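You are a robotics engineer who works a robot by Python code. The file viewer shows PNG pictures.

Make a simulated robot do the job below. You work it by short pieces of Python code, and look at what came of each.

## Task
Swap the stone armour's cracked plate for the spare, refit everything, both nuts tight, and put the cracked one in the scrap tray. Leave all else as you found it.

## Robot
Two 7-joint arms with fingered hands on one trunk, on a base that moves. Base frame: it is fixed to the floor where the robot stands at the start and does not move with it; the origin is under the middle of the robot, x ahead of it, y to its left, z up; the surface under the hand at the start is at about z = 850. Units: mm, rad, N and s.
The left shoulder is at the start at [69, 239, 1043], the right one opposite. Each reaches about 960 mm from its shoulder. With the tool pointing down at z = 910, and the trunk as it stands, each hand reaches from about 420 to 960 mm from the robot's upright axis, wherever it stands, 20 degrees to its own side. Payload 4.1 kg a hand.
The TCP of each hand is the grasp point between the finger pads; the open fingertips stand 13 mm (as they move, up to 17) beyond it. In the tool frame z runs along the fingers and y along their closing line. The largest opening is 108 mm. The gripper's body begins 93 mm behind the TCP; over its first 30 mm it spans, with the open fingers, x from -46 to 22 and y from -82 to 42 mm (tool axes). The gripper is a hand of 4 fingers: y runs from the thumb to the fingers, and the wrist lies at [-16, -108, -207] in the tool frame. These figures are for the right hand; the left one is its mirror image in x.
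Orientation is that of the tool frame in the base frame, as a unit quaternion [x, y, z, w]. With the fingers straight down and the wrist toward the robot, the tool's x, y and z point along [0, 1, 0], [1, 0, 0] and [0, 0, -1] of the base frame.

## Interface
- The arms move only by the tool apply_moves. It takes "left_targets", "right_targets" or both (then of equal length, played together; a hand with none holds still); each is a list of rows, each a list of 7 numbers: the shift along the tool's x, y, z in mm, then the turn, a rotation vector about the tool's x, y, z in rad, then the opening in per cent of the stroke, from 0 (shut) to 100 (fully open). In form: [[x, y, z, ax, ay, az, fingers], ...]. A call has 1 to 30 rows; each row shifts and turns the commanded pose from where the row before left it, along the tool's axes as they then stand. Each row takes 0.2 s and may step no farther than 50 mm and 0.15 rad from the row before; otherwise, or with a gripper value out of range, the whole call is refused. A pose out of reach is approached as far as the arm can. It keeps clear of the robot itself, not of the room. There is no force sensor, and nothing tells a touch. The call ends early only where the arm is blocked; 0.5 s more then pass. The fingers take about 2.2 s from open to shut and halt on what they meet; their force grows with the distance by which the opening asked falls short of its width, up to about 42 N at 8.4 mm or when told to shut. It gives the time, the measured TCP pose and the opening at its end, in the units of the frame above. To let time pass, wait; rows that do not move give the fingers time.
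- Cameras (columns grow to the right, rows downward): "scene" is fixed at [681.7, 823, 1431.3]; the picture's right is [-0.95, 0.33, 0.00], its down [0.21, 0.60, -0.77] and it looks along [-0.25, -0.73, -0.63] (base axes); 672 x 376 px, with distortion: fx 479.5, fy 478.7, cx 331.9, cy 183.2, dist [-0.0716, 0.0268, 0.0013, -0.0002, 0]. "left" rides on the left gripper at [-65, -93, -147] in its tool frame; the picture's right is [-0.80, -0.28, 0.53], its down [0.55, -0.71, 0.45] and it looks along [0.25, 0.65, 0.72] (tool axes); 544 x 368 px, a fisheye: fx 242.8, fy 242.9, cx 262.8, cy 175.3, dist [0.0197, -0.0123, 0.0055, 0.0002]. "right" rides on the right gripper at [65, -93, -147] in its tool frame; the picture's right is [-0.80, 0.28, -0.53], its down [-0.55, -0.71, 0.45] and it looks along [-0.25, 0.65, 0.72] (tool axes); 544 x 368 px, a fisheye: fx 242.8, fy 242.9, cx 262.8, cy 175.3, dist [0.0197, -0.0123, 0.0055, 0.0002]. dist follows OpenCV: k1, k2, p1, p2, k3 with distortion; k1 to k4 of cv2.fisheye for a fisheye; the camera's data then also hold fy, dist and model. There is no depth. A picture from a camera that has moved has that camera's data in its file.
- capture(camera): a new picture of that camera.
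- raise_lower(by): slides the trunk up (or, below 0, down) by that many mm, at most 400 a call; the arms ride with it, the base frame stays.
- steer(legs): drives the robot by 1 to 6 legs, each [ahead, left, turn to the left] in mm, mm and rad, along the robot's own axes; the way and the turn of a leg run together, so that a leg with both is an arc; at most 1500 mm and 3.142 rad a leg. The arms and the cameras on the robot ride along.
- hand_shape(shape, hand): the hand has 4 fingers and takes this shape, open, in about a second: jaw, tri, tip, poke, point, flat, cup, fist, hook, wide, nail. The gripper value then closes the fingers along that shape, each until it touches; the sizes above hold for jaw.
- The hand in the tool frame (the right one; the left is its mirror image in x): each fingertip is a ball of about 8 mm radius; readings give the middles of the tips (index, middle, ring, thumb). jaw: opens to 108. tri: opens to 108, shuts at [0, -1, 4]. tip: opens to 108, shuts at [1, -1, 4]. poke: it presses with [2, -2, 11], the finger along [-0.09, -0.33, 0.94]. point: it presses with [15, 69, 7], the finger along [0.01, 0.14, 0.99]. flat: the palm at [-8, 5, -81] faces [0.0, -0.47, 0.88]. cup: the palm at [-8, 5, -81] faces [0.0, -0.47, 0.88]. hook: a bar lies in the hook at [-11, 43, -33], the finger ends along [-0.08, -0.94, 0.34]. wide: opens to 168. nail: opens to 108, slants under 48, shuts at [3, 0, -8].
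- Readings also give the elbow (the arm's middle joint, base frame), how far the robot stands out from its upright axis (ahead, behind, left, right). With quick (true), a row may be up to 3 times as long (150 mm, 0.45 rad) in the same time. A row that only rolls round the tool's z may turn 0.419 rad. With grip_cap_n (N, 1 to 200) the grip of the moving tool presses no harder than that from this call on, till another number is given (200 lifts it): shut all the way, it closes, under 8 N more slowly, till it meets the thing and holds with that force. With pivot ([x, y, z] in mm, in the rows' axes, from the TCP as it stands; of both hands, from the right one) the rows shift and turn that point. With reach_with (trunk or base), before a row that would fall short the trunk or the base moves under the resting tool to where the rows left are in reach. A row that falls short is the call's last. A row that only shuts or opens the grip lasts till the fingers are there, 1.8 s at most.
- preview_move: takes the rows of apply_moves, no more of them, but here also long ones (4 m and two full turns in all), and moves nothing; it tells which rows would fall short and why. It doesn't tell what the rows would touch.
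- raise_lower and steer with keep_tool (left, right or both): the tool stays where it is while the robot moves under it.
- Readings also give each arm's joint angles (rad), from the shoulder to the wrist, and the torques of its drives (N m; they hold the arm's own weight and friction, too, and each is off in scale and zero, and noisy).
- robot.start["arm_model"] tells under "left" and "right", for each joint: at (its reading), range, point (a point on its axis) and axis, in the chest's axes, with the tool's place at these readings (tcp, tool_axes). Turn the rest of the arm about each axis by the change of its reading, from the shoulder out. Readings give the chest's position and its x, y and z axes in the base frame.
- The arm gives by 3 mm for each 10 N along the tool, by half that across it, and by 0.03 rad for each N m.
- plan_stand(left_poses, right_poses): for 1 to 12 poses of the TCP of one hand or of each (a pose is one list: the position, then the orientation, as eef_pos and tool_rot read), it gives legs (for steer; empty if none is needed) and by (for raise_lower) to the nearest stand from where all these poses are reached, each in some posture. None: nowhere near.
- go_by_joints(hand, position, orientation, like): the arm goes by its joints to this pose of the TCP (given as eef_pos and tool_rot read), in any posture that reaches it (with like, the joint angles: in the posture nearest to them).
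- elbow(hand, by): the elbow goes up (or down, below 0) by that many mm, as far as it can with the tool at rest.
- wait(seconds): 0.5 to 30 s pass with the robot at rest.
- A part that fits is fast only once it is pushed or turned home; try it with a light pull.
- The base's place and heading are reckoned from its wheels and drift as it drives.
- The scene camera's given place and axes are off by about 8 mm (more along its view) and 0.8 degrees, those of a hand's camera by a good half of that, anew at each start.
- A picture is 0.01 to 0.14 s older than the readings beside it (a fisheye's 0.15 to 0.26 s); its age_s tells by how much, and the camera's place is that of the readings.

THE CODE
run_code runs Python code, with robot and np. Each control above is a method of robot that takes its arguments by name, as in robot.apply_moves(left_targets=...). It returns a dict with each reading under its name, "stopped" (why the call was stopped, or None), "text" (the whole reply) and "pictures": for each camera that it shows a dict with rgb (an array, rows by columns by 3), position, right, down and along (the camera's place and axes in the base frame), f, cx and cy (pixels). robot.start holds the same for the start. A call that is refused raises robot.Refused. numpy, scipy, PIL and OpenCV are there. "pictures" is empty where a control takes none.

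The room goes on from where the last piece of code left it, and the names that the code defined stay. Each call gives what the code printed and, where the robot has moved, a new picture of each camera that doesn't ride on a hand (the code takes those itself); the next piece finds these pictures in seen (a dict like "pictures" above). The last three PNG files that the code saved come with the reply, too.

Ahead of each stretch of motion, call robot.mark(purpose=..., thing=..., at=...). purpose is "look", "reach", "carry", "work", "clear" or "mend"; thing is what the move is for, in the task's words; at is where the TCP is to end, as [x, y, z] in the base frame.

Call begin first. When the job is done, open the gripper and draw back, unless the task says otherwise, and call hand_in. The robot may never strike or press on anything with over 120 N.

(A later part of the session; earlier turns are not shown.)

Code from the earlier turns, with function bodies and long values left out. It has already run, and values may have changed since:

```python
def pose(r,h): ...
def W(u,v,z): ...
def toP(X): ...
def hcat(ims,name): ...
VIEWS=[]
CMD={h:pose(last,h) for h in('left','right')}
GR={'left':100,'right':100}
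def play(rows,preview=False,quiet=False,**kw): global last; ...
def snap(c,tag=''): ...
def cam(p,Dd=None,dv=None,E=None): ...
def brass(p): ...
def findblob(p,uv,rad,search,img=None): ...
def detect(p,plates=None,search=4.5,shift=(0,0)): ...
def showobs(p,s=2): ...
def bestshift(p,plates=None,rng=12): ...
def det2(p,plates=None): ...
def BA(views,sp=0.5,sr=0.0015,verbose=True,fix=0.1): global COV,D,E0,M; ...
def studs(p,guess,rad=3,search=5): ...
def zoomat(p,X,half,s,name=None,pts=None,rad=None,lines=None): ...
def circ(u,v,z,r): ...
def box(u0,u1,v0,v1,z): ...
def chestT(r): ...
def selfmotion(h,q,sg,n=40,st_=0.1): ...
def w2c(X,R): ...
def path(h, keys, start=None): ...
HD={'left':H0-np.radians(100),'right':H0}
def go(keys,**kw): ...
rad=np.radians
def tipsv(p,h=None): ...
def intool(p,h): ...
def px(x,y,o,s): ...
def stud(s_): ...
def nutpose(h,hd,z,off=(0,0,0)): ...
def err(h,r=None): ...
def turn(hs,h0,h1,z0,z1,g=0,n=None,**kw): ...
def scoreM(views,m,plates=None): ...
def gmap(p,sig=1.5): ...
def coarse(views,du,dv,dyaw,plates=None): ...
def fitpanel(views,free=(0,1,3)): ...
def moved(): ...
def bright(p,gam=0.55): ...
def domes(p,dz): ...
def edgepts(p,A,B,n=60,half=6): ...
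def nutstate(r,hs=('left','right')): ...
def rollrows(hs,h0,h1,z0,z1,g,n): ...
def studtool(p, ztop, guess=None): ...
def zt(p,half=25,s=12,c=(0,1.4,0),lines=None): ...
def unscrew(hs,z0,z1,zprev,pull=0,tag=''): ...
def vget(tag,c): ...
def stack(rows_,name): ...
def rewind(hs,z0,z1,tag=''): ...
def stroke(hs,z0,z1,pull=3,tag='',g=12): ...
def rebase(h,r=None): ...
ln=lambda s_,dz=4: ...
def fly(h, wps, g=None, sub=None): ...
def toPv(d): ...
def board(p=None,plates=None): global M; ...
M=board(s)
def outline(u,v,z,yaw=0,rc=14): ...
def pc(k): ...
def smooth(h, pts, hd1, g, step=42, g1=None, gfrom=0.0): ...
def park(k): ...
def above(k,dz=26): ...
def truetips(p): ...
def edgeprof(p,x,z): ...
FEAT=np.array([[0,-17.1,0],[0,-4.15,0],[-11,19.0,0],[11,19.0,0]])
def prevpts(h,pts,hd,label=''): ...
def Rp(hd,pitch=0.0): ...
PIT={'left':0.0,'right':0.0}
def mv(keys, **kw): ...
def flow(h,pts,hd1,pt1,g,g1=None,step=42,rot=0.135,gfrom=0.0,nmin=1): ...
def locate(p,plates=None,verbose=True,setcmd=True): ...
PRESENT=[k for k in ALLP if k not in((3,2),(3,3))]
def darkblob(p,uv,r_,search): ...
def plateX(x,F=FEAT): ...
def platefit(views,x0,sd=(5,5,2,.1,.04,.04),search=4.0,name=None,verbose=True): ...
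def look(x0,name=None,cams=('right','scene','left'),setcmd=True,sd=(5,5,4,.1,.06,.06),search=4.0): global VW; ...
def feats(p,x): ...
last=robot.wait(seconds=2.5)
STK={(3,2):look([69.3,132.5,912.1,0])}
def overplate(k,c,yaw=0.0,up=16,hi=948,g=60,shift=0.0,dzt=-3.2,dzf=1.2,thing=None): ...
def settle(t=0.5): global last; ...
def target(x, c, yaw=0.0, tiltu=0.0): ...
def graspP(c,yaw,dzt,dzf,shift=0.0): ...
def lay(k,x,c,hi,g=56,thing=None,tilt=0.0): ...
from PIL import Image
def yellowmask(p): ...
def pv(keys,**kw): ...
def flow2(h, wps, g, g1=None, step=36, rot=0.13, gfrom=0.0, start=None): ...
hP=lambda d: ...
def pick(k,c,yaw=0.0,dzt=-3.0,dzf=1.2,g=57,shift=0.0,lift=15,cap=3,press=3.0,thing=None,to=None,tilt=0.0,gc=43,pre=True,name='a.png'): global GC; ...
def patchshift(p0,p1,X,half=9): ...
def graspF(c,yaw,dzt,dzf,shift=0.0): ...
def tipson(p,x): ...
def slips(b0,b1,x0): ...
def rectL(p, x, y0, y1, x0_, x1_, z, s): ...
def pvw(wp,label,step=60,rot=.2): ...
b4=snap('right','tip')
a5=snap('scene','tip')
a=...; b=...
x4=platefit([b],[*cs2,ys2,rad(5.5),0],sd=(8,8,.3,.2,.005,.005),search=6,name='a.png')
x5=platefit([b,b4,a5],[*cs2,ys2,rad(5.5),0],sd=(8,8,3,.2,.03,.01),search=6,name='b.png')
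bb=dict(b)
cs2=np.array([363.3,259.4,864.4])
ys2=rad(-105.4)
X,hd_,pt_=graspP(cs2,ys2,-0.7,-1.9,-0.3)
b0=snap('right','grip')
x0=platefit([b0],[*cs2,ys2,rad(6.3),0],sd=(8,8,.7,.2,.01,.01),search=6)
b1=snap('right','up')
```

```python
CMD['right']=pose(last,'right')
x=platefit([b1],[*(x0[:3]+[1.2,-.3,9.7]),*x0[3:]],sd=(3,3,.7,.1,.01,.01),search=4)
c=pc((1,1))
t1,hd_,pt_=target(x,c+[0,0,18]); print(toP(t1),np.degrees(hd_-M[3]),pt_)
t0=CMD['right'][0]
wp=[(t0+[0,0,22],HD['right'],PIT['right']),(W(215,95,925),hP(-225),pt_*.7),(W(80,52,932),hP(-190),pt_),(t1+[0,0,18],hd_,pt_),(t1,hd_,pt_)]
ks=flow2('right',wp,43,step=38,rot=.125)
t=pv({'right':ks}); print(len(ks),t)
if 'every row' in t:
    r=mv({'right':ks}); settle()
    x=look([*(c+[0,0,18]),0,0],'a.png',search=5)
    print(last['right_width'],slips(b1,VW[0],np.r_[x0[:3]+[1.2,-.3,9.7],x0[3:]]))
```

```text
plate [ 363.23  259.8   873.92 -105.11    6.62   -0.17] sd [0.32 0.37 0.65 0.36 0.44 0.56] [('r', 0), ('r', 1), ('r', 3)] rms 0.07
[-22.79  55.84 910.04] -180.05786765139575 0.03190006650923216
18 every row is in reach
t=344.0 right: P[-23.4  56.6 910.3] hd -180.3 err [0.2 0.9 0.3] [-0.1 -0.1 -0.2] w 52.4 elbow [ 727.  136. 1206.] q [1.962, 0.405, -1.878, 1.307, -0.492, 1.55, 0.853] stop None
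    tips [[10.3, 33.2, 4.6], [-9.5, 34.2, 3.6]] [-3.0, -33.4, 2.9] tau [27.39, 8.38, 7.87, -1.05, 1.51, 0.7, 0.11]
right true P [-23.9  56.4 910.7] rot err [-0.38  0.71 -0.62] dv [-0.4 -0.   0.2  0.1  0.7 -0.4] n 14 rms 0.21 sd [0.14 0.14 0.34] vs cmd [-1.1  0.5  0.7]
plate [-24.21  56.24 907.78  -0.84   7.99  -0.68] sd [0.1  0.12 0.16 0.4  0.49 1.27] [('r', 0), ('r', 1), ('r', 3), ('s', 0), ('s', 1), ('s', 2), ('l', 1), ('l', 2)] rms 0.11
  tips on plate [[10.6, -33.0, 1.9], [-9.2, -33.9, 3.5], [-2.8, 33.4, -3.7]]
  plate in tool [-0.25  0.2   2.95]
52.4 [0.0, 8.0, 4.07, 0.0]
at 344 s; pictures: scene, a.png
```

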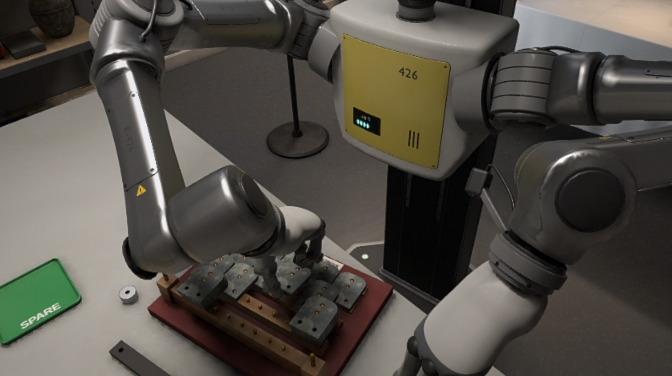

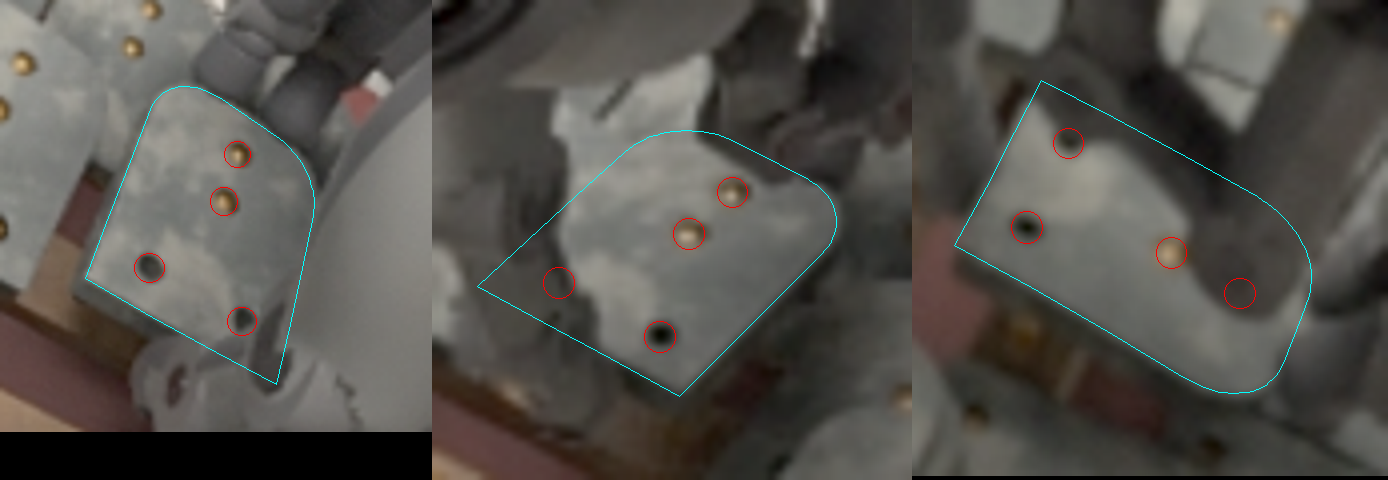

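```python
def pegs(k,dz=-1.5):
    c=pc(k); return np.array([W(c[0]+s_*11,c[1]+FEAT[2][1],c[2]+dz) for s_ in (-1,1)])
print(FEAT)
P2=np.vstack([pegs(k) for k in [(2,1),(2,2),(3,0),(3,1),(3,2)]])
im1=zoomat(bright(VW[0],.65),W(-23,125,895),95,5,pts=P2,rad=2.0)
le=[p for p in VIEWS if p['cam']=='left' and p['tag']=='tray'][-1]
P1=np.vstack([pegs(k) for k in [(1,1),(2,1),(2,2),(3,0),(3,1)]])
im2=zoomat(bright(a5,.65),W(-23,105,890),40,12,pts=P1,rad=2.0)
hcat([im1,im2],'a.png')
zoomat(bright(le,.65),W(-23,105,890),50,10,pts=P1,rad=2.0).save('b.png')
```

```text
[[  0.   -17.1    0.  ]
 [  0.    -4.15   0.  ]
 [-11.    19.     0.  ]
 [ 11.    19.     0.  ]]
at 344 s; pictures: a.png, b.png
```

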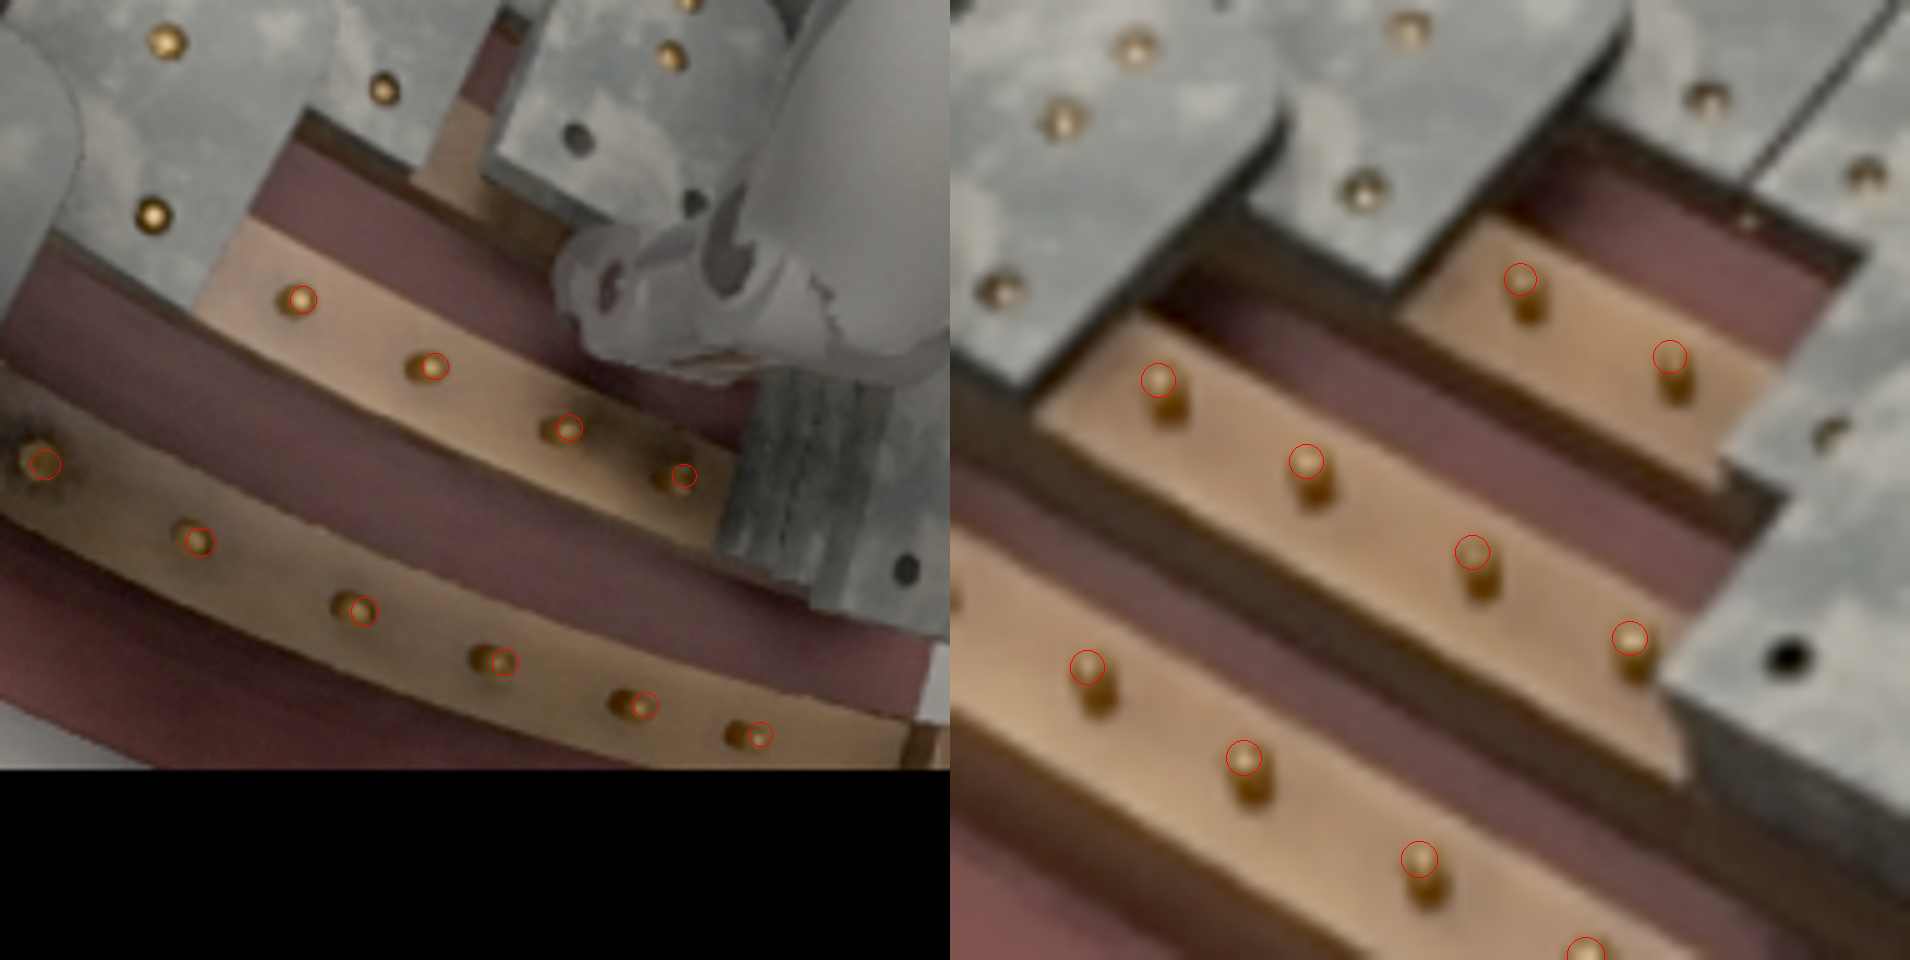

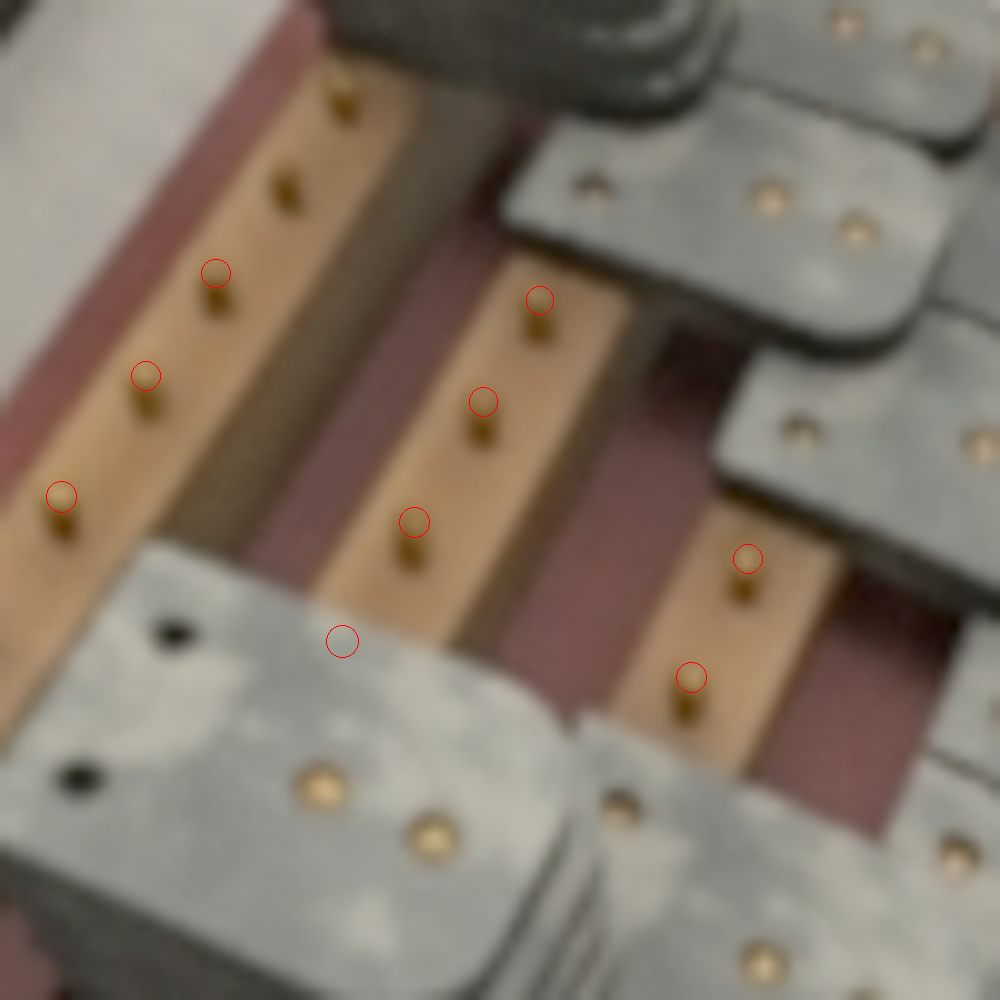

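```python
t1,hd_,pt_=target(x,c+[0,0,10.0]); print(toP(t1),np.degrees(hd_-M[3]),pt_)
r=mv({'right':[(t1+[0,0,5],hd_,pt_,43,2),(t1,hd_,pt_,43,2)]}); settle()
x=look([*(c+[0,0,10]),0,0],'a.png',search=4); print(c)
```

```text
[-22.68  55.61 901.1 ] -179.85811933291438 -0.1142769266525872
t=345.8 right: P[-22.   56.3 902.1] hd -179.2 err [ 1. -0.  1.] [-0.37 -0.98  0.74] w 52.4 elbow [ 725.  150. 1182.] q [1.902, 0.347, -1.892, 1.194, -0.436, 1.684, 0.81] stop None
    tips [[10.3, 33.2, 4.6], [-9.5, 34.2, 3.6]] [-3.0, -33.4, 2.9] tau [28.74, 8.56, 7.39, -0.83, 1.65, 0.79, 0.14]
right true P [-22.5  55.  900.9] rot err [ 0.04 -0.24  0.12] dv [-1.2 -0.5 -1.3  0.2  0.8 -0.6] n 14 rms 0.23 sd [0.15 0.14 0.3 ] vs cmd [ 0.1 -0.6 -0.2]
plate [-22.7   54.51 898.21   0.27   0.13  -1.87] sd [0.14 0.2  0.23 0.33 0.53 1.41] [('r', 0), ('r', 1), ('r', 3), ('s', 1), ('s', 2), ('l', 2)] rms 0.10
  tips on plate [[10.5, -33.0, 1.7], [-9.2, -33.9, 3.4], [-2.9, 33.3, -3.9]]
  plate in tool [-0.17  0.16  2.77]
[-22.97  55.08 888.19]
at 346 s; pictures: scene, a.png
```

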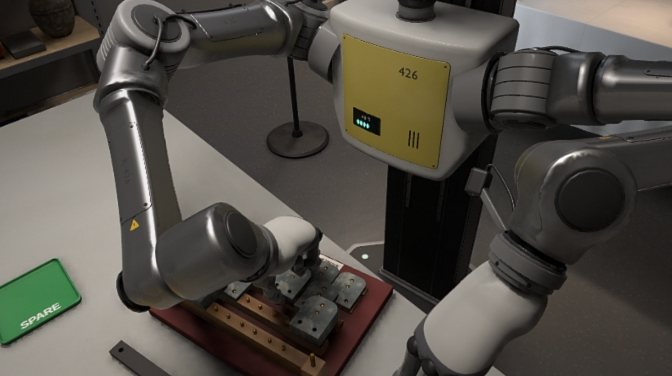

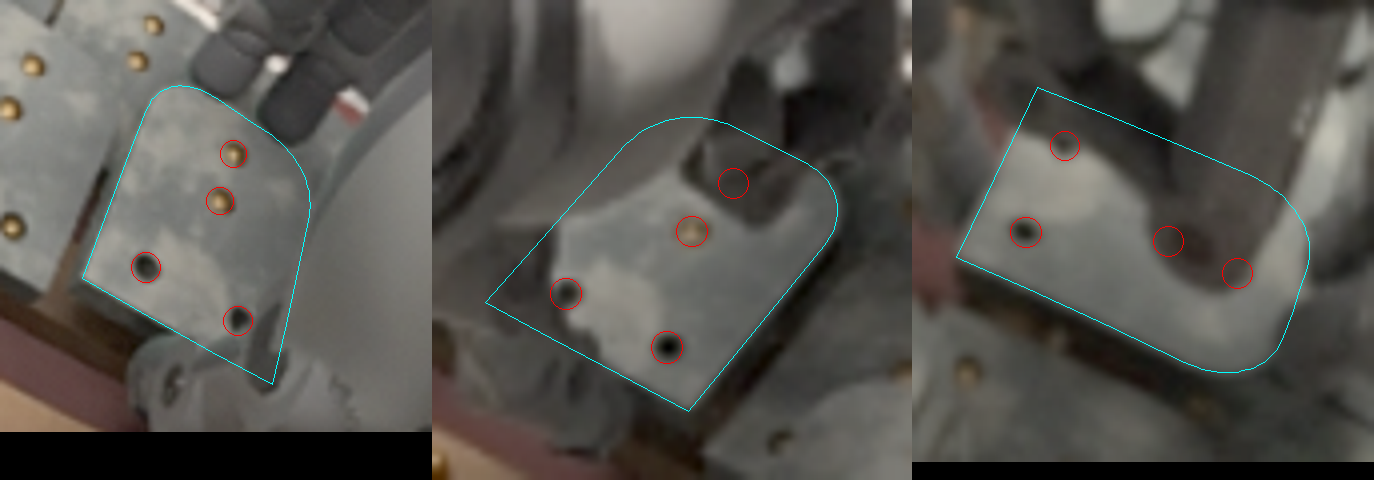

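```python
t0=CMD['right'][0]; d=W(*c)-W(*x[:3]); t1=t0+d*[1,1,1]
r=mv({'right':[(t1+[0,0,7],HD['right'],PIT['right'],43,2),(t1-[0,0,1.5],HD['right'],PIT['right'],43,3)]}); settle()
x=look([*c,0,0],'a.png',search=4); print(c)
```

```text
t=347.8 right: P[-23.8  55.2 889.5] hd -179.4 err [-0.9  0.6  0.1] [-0.28 -0.78  0.57] w 52.5 elbow [ 727.  153. 1176.] q [1.887, 0.34, -1.895, 1.192, -0.445, 1.67, 0.805] stop None
    tips [[10.3, 33.2, 4.6], [-10.6, 34.0, 4.4]] [-3.0, -33.4, 2.9] tau [25.66, 8.33, 6.05, -0.39, 0.99, 0.63, 0.08]
right true P [-22.6  55.2 889.7] rot err [-0.06 -0.21  0.13] dv [ 0.7 -0.9  0.1  0.2  0.6 -0.6] n 14 rms 0.24 sd [0.14 0.14 0.28] vs cmd [ 0.2 -0.3  0.3]
plate [-23.36  54.68 887.37   0.02   0.32   0.04] sd [0.14 0.2  0.23 0.32 0.55 1.46] [('r', 0), ('r', 1), ('r', 3), ('s', 1), ('s', 2), ('l', 2)] rms 0.10
  tips on plate [[11.2, -32.9, 1.8], [-9.7, -33.8, 2.0], [-2.4, 33.4, -4.6]]
  plate in tool [-0.73  0.28  2.4 ]
[-22.97  55.08 888.19]
at 348 s; pictures: scene, a.png
```

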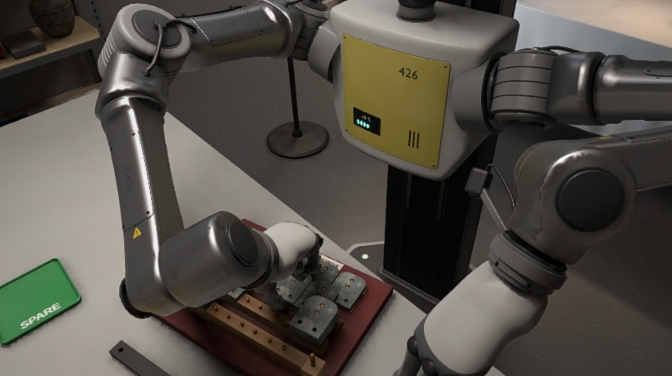

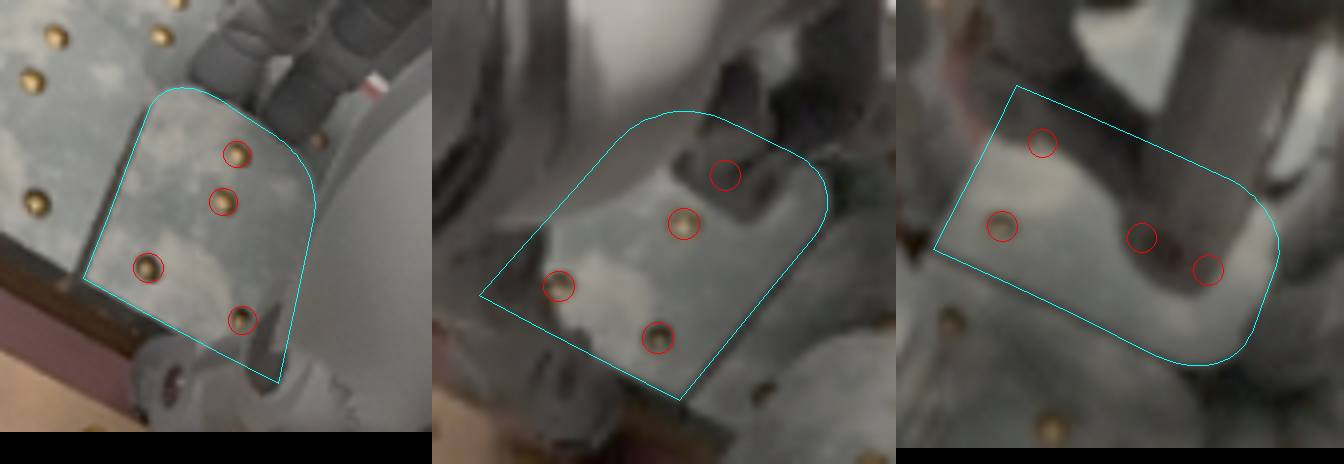

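```python
robot.mark(purpose='clear',thing='spare plate',at=(CMD['right'][0]+[0,0,30]).tolist())
r=play({'right':[[0,0,0,0,0,0,54]]},quiet=True)
PRESENT.append((1,1))
def overstack(k,hi,up=16,g=58,dzt=-3.0,dzf=0.8,thing=None):
    s=STK[k]; c=s[:3].copy(); X,hd_,pt_=graspP(c,s[3],dzt,dzf,0.0); t0=CMD['right'][0]
    robot.mark(purpose='reach',thing=thing or f'plate {k[1]+1} of row {k[0]+1}',at=X.tolist())
    wp=[(np.r_[t0[:2],max(hi,t0[2]+5)],HD['right'],PIT['right']),(np.r_[X[:2],max(hi,X[2]+up+4)],hd_,pt_),(X+[0,0,up],hd_,pt_)]
    ks=flow2('right',wp,GR['right'],g,step=40,gfrom=.35)
    t=pv({'right':ks})
    if 'every row' not in t: print(t); return
    r=mv({'right':ks},quiet=True); settle()
    return look([*c,s[3],0],'a.png',search=4)
x=overstack((2,1),946)
print('seat check'); xs_=platefit(VW,[*pc((1,1)),0,0],name='b.png')
```

```text
right true P [-95.3 100.2 939.6] rot err [ 0.37  0.09 -0.13] dv [-0.3  0.7  1.1  0.2  0.3 -0.4] n 20 rms 0.18 sd [0.37 0.18 0.35] vs cmd [1.1 0.6 1.1]
plate [-96.04  99.39 920.16   0.9    0.42   0.62] sd [0.09 0.11 0.17 0.31 0.51 1.22] [('r', 0), ('r', 1), ('r', 2), ('r', 3), ('s', 0), ('s', 1), ('s', 2), ('l', 0), ('l', 2)] rms 0.12
  tips on plate [[10.1, -37.8, 18.2], [-9.3, -38.0, 18.4], [-3.0, 39.7, 13.6]]
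  plate in tool [-0.68 -0.48 19.48]
seat check
plate [-23.08  54.88 888.35  -0.11   1.85  -0.6 ] sd [0.11 0.23 0.31 0.38 0.63 1.24] [('r', 0), ('r', 1), ('r', 2), ('r', 3), ('l', 0)] rms 0.10
at 352 s; pictures: scene, a.png, b.png
```

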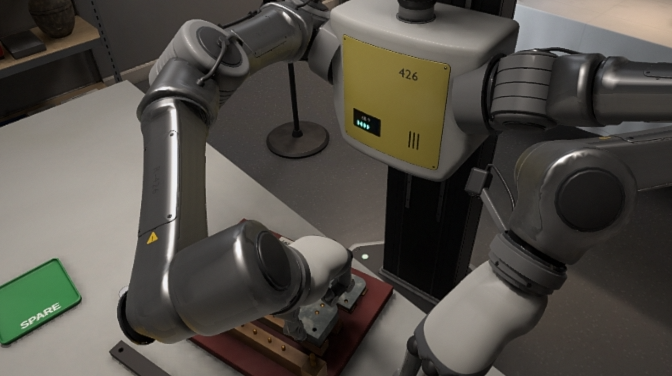

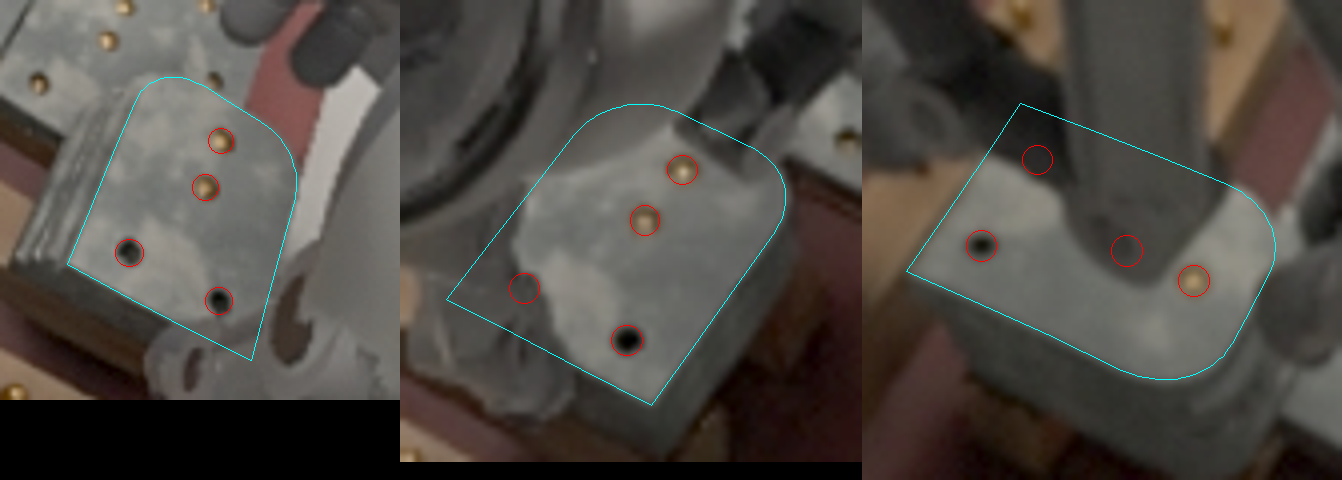

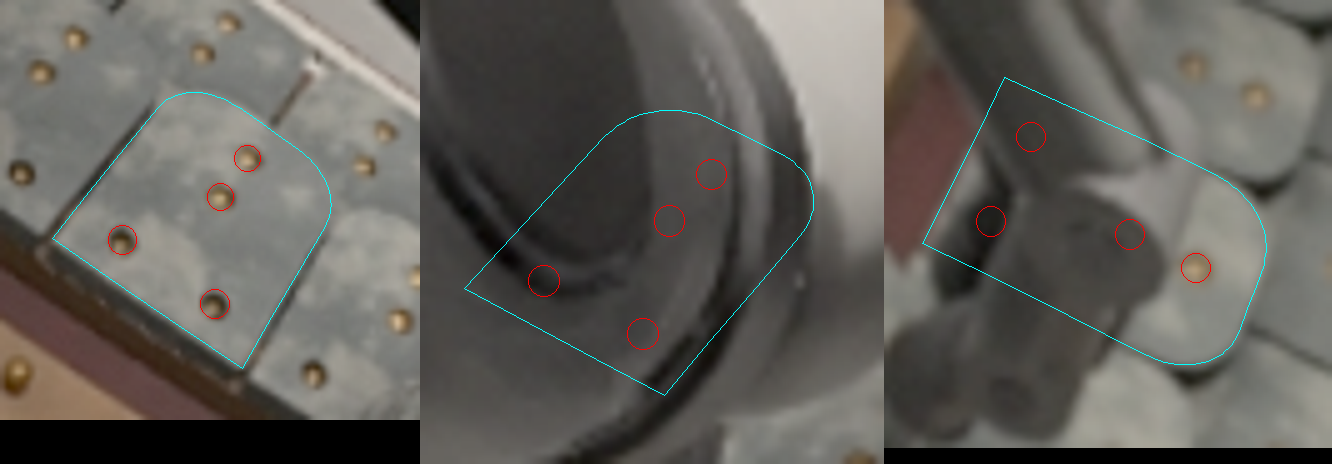

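```python
def take(k,x,dzt=-3.0,dzf=0.8,g=58,lift=11,cap=5,thing=None):
    c=x[:3].copy(); X,hd_,pt_=graspP(c,x[3],dzt,dzf,0.0)
    r=mv({'right':[(X+[0,0,5],hd_,pt_,g,2),(X-[0,0,.6],hd_,pt_,g,2)]},quiet=True)
    r=play({'right':[[0,0,0,0,0,0,43]]},grip_cap_n=cap,quiet=True)
    print('  grip',last['right_width'],last['right_fingertips'])
    robot.mark(purpose='carry',thing=thing or f'plate {k[1]+1} of row {k[0]+1}',at=W(*(pc(k)+[0,0,3])).tolist())
    r=mv({'right':[(X+[0,0,3],hd_,pt_,43,2),(X+[0,0,lift],hd_,pt_,43,2)]},quiet=True); settle()
    print('  width',last['right_width'])
    return look([c[0],c[1],c[2]+lift-.5,x[3],0],'a.png',search=4.5)
def bring(k,x,hi,up=10.5):
    c=pc(k); t1,hd_,pt_=target(x,c+[0,0,up]); t0=CMD['right'][0]; zh=hi+(t1[2]-c[2]-up)
    wp=([(np.r_[t0[:2],zh],HD['right'],PIT['right'])] if zh>t0[2]+2 else [])+[(np.r_[t1[:2],max(zh,t0[2])],hd_,pt_),(t1+[0,0,5],hd_,pt_)]
    ks=flow2('right',wp,43,step=24)+[(t1,hd_,pt_,43,1)]
    t=pv({'right':ks})
    if 'every row' not in t: print(t); return
    r=mv({'right':ks},quiet=True); settle()
    x=look([*(c+[0,0,up]),0,0],'b.png',search=4)
    if x is not None: print('  off',(x[:3]-c).round(2))
    return x
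def seat(k,x,name='c.png'):
    c=pc(k); t1,hd_,pt_=target(x,c); 
    r=mv({'right':[(t1+[0,0,7],hd_,pt_,43,2),(t1-[0,0,1.2],hd_,pt_,43,3)]},quiet=True); settle()
    x=look([*c,0,0],name,search=4)
    if x is not None: print('  off',(x[:3]-c).round(2))
    return x
x=take((2,1),x)
```

```text
grip 52.5 [[10.6, 34.1, 4.2], [-9.5, 33.9, 4.2], [-27.0, -7.0, -65.2], [-2.5, -35.3, 2.9]]
  width 52.4
right true P [-97.3  99.1 931.8] rot err [ 0.32  0.11 -0.07] dv [ 0.6  0.1  1.3  0.2  0.4 -0.4] n 20 rms 0.18 sd [0.36 0.16 0.34] vs cmd [-0.9 -0.5 -1.9]
plate [-96.61  98.73 931.42   1.48   0.08  -0.49] sd [0.1  0.13 0.16 0.29 0.46 1.26] [('r', 0), ('r', 1), ('r', 3), ('s', 2), ('l', 0), ('l', 2)] rms 0.08
  tips on plate [[9.6, -34.0, -1.6], [-10.5, -33.6, -1.4], [-2.8, 35.5, -4.9]]
  plate in tool [0.63 0.4  0.38]
at 357 s; pictures: scene, a.png
```

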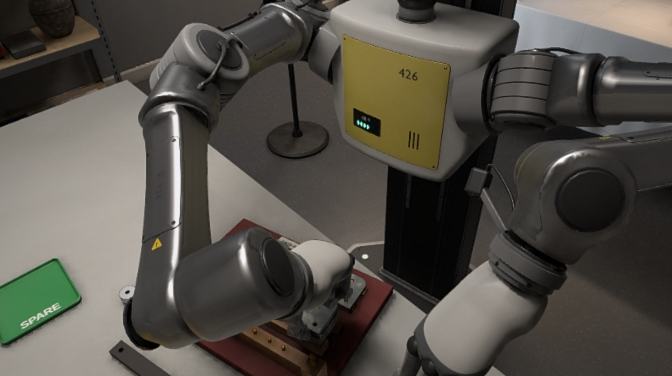

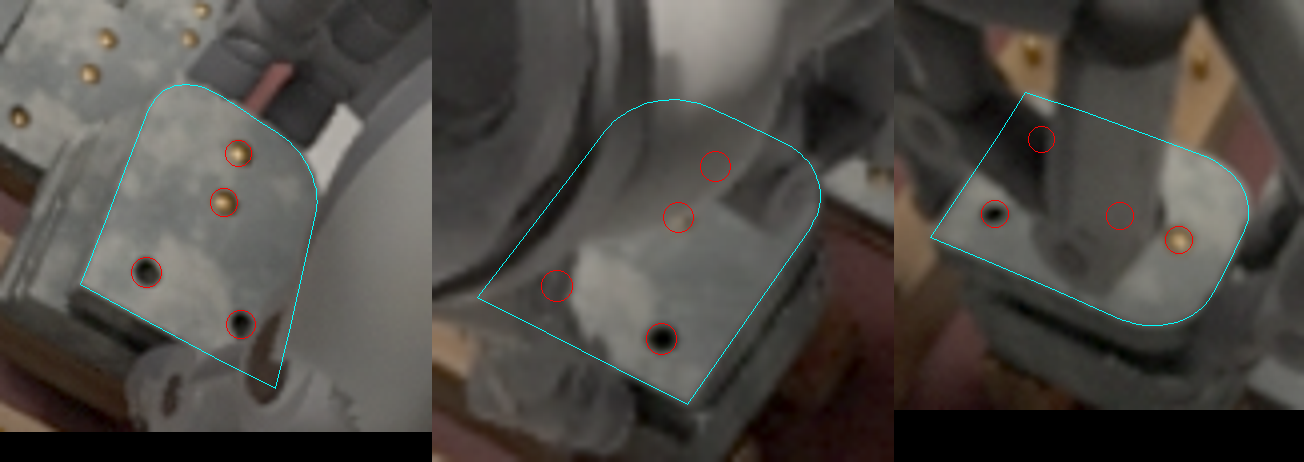

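```python
x=bring((2,1),x,931)
```

```text
right true P [-45.   92.6 906.6] rot err [-0.57 -0.17  0.09] dv [ 0.1  0.6  0.1 -0.1  0.6 -0.6] n 16 rms 0.20 sd [0.18 0.19 0.32] vs cmd [ 1.5 -0.8 -0.5]
plate [-44.07  92.7  907.05   0.17  -0.24  -0.87] sd [0.11 0.15 0.17 0.31 0.51 1.43] [('r', 0), ('r', 1), ('r', 3), ('s', 1), ('s', 2), ('l', 0), ('l', 2)] rms 0.16
  tips on plate [[9.2, -34.5, -2.2], [-10.9, -34.1, -2.0], [-3.4, 32.8, -6.3]]
  plate in tool [ 0.97 -0.04 -0.42]
  off [ 1.86 -0.35 10.81]
at 359 s; pictures: scene, b.png
```

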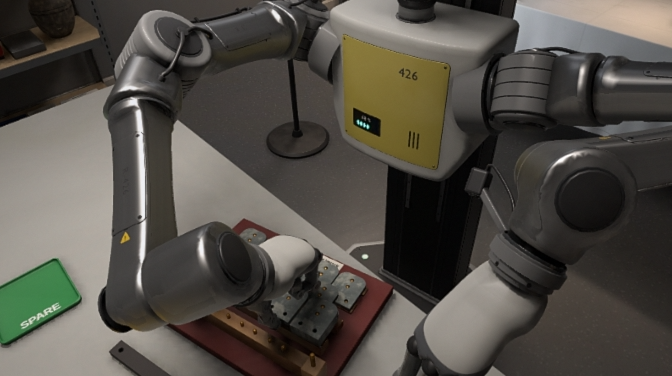

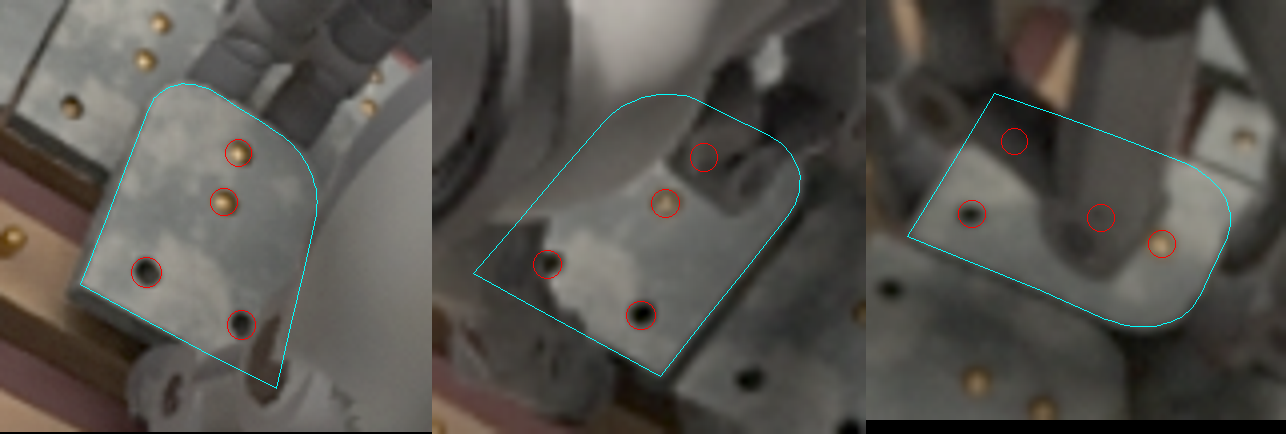

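```python
def seat(k,x,tilt=0.0,name='c.png',press=1.0):
    c=pc(k).copy(); dzc=-np.sin(tilt)*26   # rear edge on the rail
    for it in range(2):
        off=x[:2]-c[:2]
        if np.hypot(*off)<1.0: break
        t1,hd_,pt_=target(x,c+[0,0,9.2+dzc],0.0,tilt)
        r=mv({'right':[(t1,hd_,pt_,43,2)]},quiet=True); settle()
        x=look([*(c+[0,0,9.2+dzc]),0,tilt],'b.png',search=4); print('  off',(x[:3]-c).round(2))
    t1,hd_,pt_=target(x,c+[0,0,dzc],0.0,tilt); h0=CMD['right'][0][2]-t1[2]
    r=mv({'right':[(t1+[0,0,min(7,h0-2)],hd_,pt_,43,2),(t1-[0,0,press],hd_,pt_,43,3)]},quiet=True); settle()
    x=look([*(c+[0,0,dzc]),0,tilt],name,search=4)
    if x is not None: print('  off',(x[:3]-c).round(2))
    return x
x=seat((2,1),x,tilt=rad(-2.5))
```

```text
right true P [-46.9  93.7 906.3] rot err [-0.14  0.25  0.13] dv [-1.  -0.1  0.6  0.2  0.7 -0.4] n 14 rms 0.23 sd [0.25 0.23 0.44] vs cmd [-0.   0.7  0.2]
plate [-46.05  93.14 905.61   0.12  -3.34   0.2 ] sd [0.1  0.13 0.15 0.29 0.48 1.3 ] [('r', 0), ('r', 1), ('r', 3), ('s', 1), ('s', 2), ('l', 0), ('l', 2)] rms 0.05
  tips on plate [[9.3, -33.9, -1.4], [-10.8, -33.4, -1.4], [-3.3, 35.2, -4.4]]
  plate in tool [0.88 0.47 0.75]
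  off [-0.12  0.09  9.38]
right true P [-47.4  93.8 897.8] rot err [-0.25 -0.04 -0.42] dv [-0.1  0.6  0.5  0.1  0.6 -0.6] n 14 rms 0.30 sd [0.25 0.23 0.43] vs cmd [-0.6  0.2  0.7]
plate [-46.41  93.43 897.53  -0.23  -2.     0.77] sd [0.12 0.19 0.25 0.33 0.66 1.68] [('r', 0), ('r', 1), ('r', 3), ('s', 1), ('s', 2), ('l', 0)] rms 0.16
  tips on plate [[9.1, -34.1, -1.3], [-11.0, -33.6, -1.6], [-3.3, 33.9, -4.9]]
  plate in tool [1.01 0.34 0.28]
  off [-0.47  0.38  1.29]
at 362 s; pictures: scene, b.png, c.png
```

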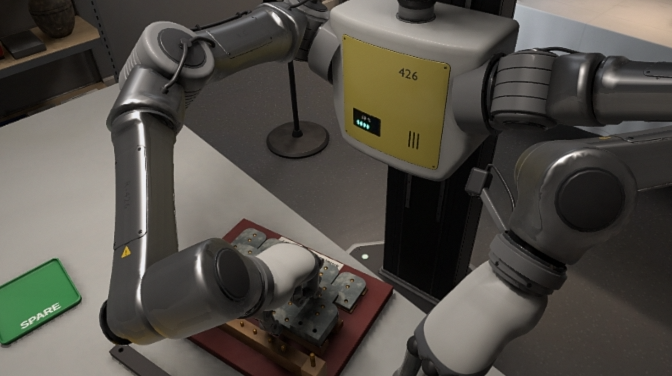

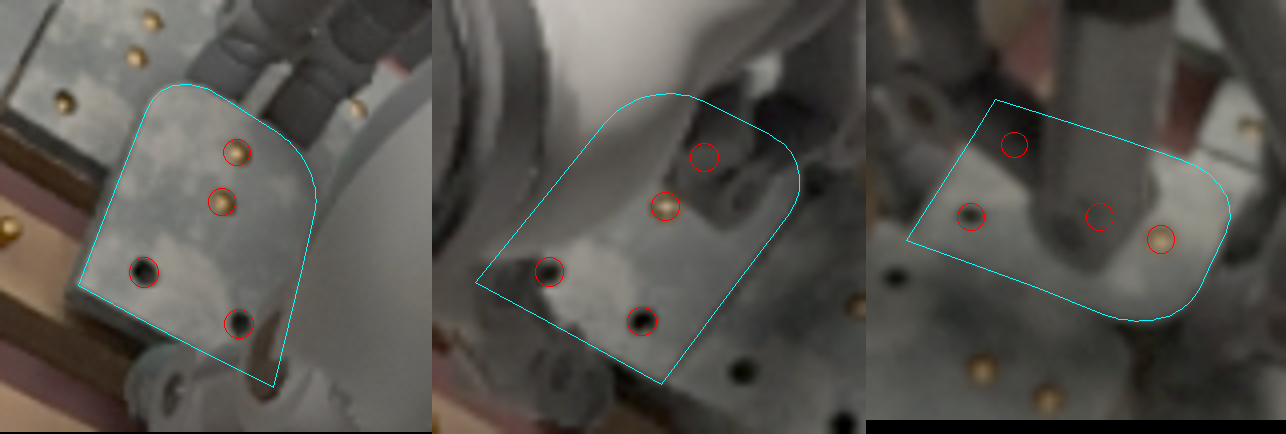

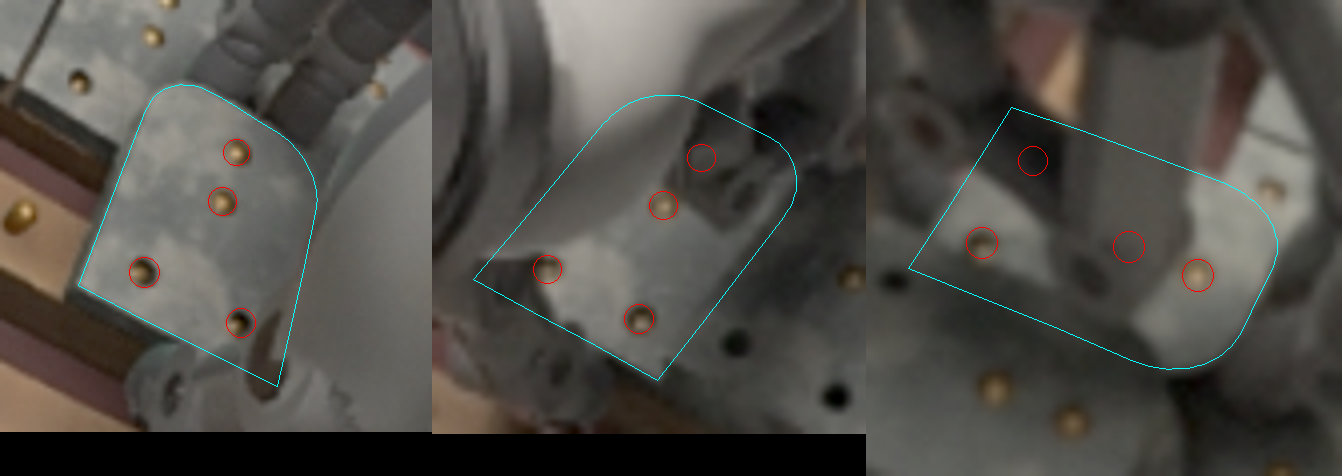

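```python
def letgo(k,g=54):
    robot.mark(purpose='clear',thing=f'plate {k[1]+1} of row {k[0]+1}',at=(CMD['right'][0]+[0,0,30]).tolist())
    r=play({'right':[[0,0,0,0,0,0,g]]},quiet=True)
letgo((2,1))
x=overstack((2,2),946,dzf=1.6)
print('seat check'); xs_=platefit(VW,[*pc((2,1)),0,0],name='b.png'); print(pc((2,1)))
```

```text
right true P [ 66.3 136.  941.2] rot err [ 0.36 -0.58  0.47] dv [ 0.7  1.   0.7 -0.2  0.3 -0.2] n 8 rms 0.18 sd [0.57 0.42 0.94] vs cmd [-1.3  0.2  2. ]
plate [ 68.42 135.36 920.06   1.28   0.94  -0.83] sd [0.09 0.1  0.15 0.3  0.45 0.94] [('r', 0), ('r', 1), ('r', 2), ('r', 3), ('s', 0), ('s', 1), ('s', 2), ('l', 0), ('l', 1), ('l', 2), ('l', 3)] rms 0.11
  tips on plate [[8.4, -38.0, 20.5], [-10.1, -38.4, 20.2], [-5.7, 40.2, 14.5]]
  plate in tool [ 1.85 -0.96 21.16]
seat check
plate [-46.56  92.9  896.33   0.35   1.01  -1.46] sd [0.18 0.12 0.23 0.54 0.74 1.21] [('r', 2), ('s', 0), ('s', 1), ('s', 2), ('s', 3), ('l', 0), ('l', 1), ('l', 2), ('l', 3)] rms 0.11
[-45.93  93.05 896.24]
at 366 s; pictures: scene, a.png, b.png
```

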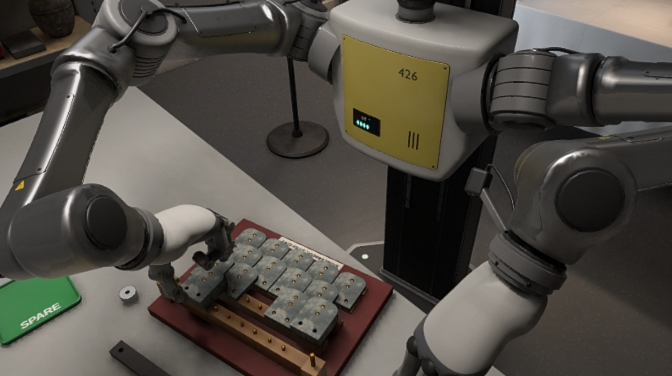

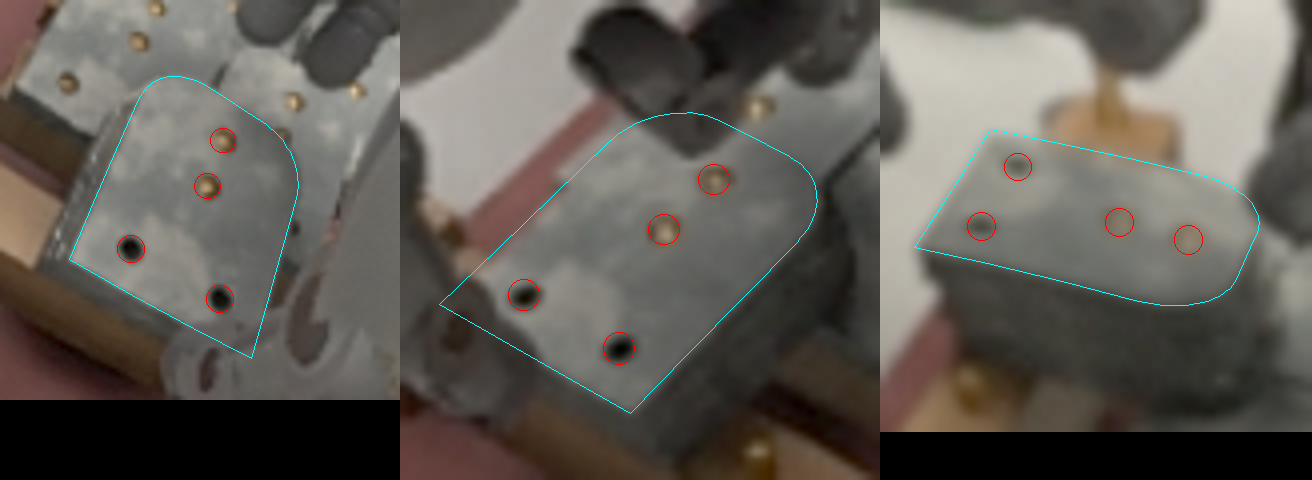

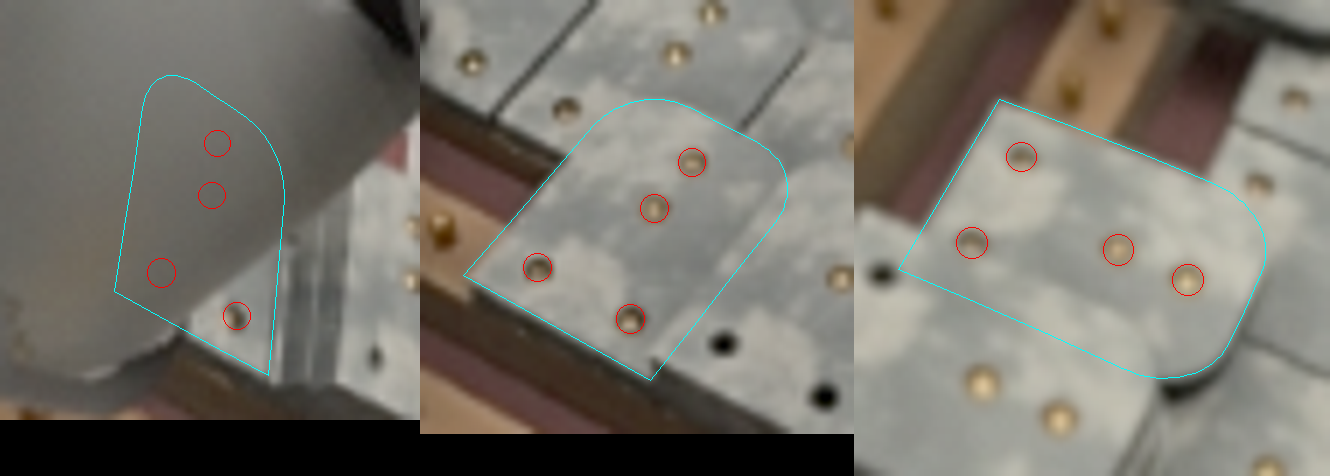

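```python
PRESENT.append((2,1))
x=take((2,2),x,dzt=-2.8,dzf=1.4)
if x is not None and last['right_width']>50: x=bring((2,2),x,931)
```

```text
grip 52.6 [[10.5, 34.0, 4.9], [-8.9, 33.5, 4.2], [-26.9, -6.6, -64.8], [-3.0, -35.3, 2.9]]
  width 52.2
right true P [ 67.8 137.5 933.9] rot err [ 0.44 -0.03  0.04] dv [-1.2  1.  -0.5 -0.1  0.1 -0.2] n 8 rms 0.12 sd [0.56 0.4  0.87] vs cmd [-0.3  1.9 -0. ]
plate [ 68.88 137.74 931.16   1.61   0.33   0.42] sd [0.1  0.12 0.17 0.31 0.46 0.97] [('r', 0), ('r', 1), ('r', 2), ('r', 3), ('s', 1), ('s', 2), ('s', 3), ('l', 0), ('l', 1), ('l', 3)] rms 0.17
  tips on plate [[6.6, -34.1, 2.1], [-10.6, -33.1, 1.6], [-3.9, 34.8, -2.8]]
  plate in tool [ 1.07 -0.4   2.76]
right true P [ -0.5  91.  908.2] rot err [-0.52  0.64 -0.09] dv [-1.5 -1.3 -1.   0.1  0.6 -0.5] n 12 rms 0.20 sd [0.25 0.2  0.45] vs cmd [ 0.6 -1.8 -1.3]
plate [  1.01  91.91 906.35   0.08  -0.44  -1.18] sd [0.11 0.13 0.17 0.3  0.44 0.93] [('r', 0), ('r', 1), ('r', 2), ('r', 3), ('s', 1), ('s', 2), ('l', 0), ('l', 2), ('l', 3)] rms 0.17
  tips on plate [[7.7, -35.2, -0.5], [-11.4, -35.1, 0.4], [-4.3, 34.1, -3.6]]
  plate in tool [ 1.49 -1.05  1.75]
  off [ 1.01 -1.14 10.12]
at 373 s; pictures: scene, a.png, b.png
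```

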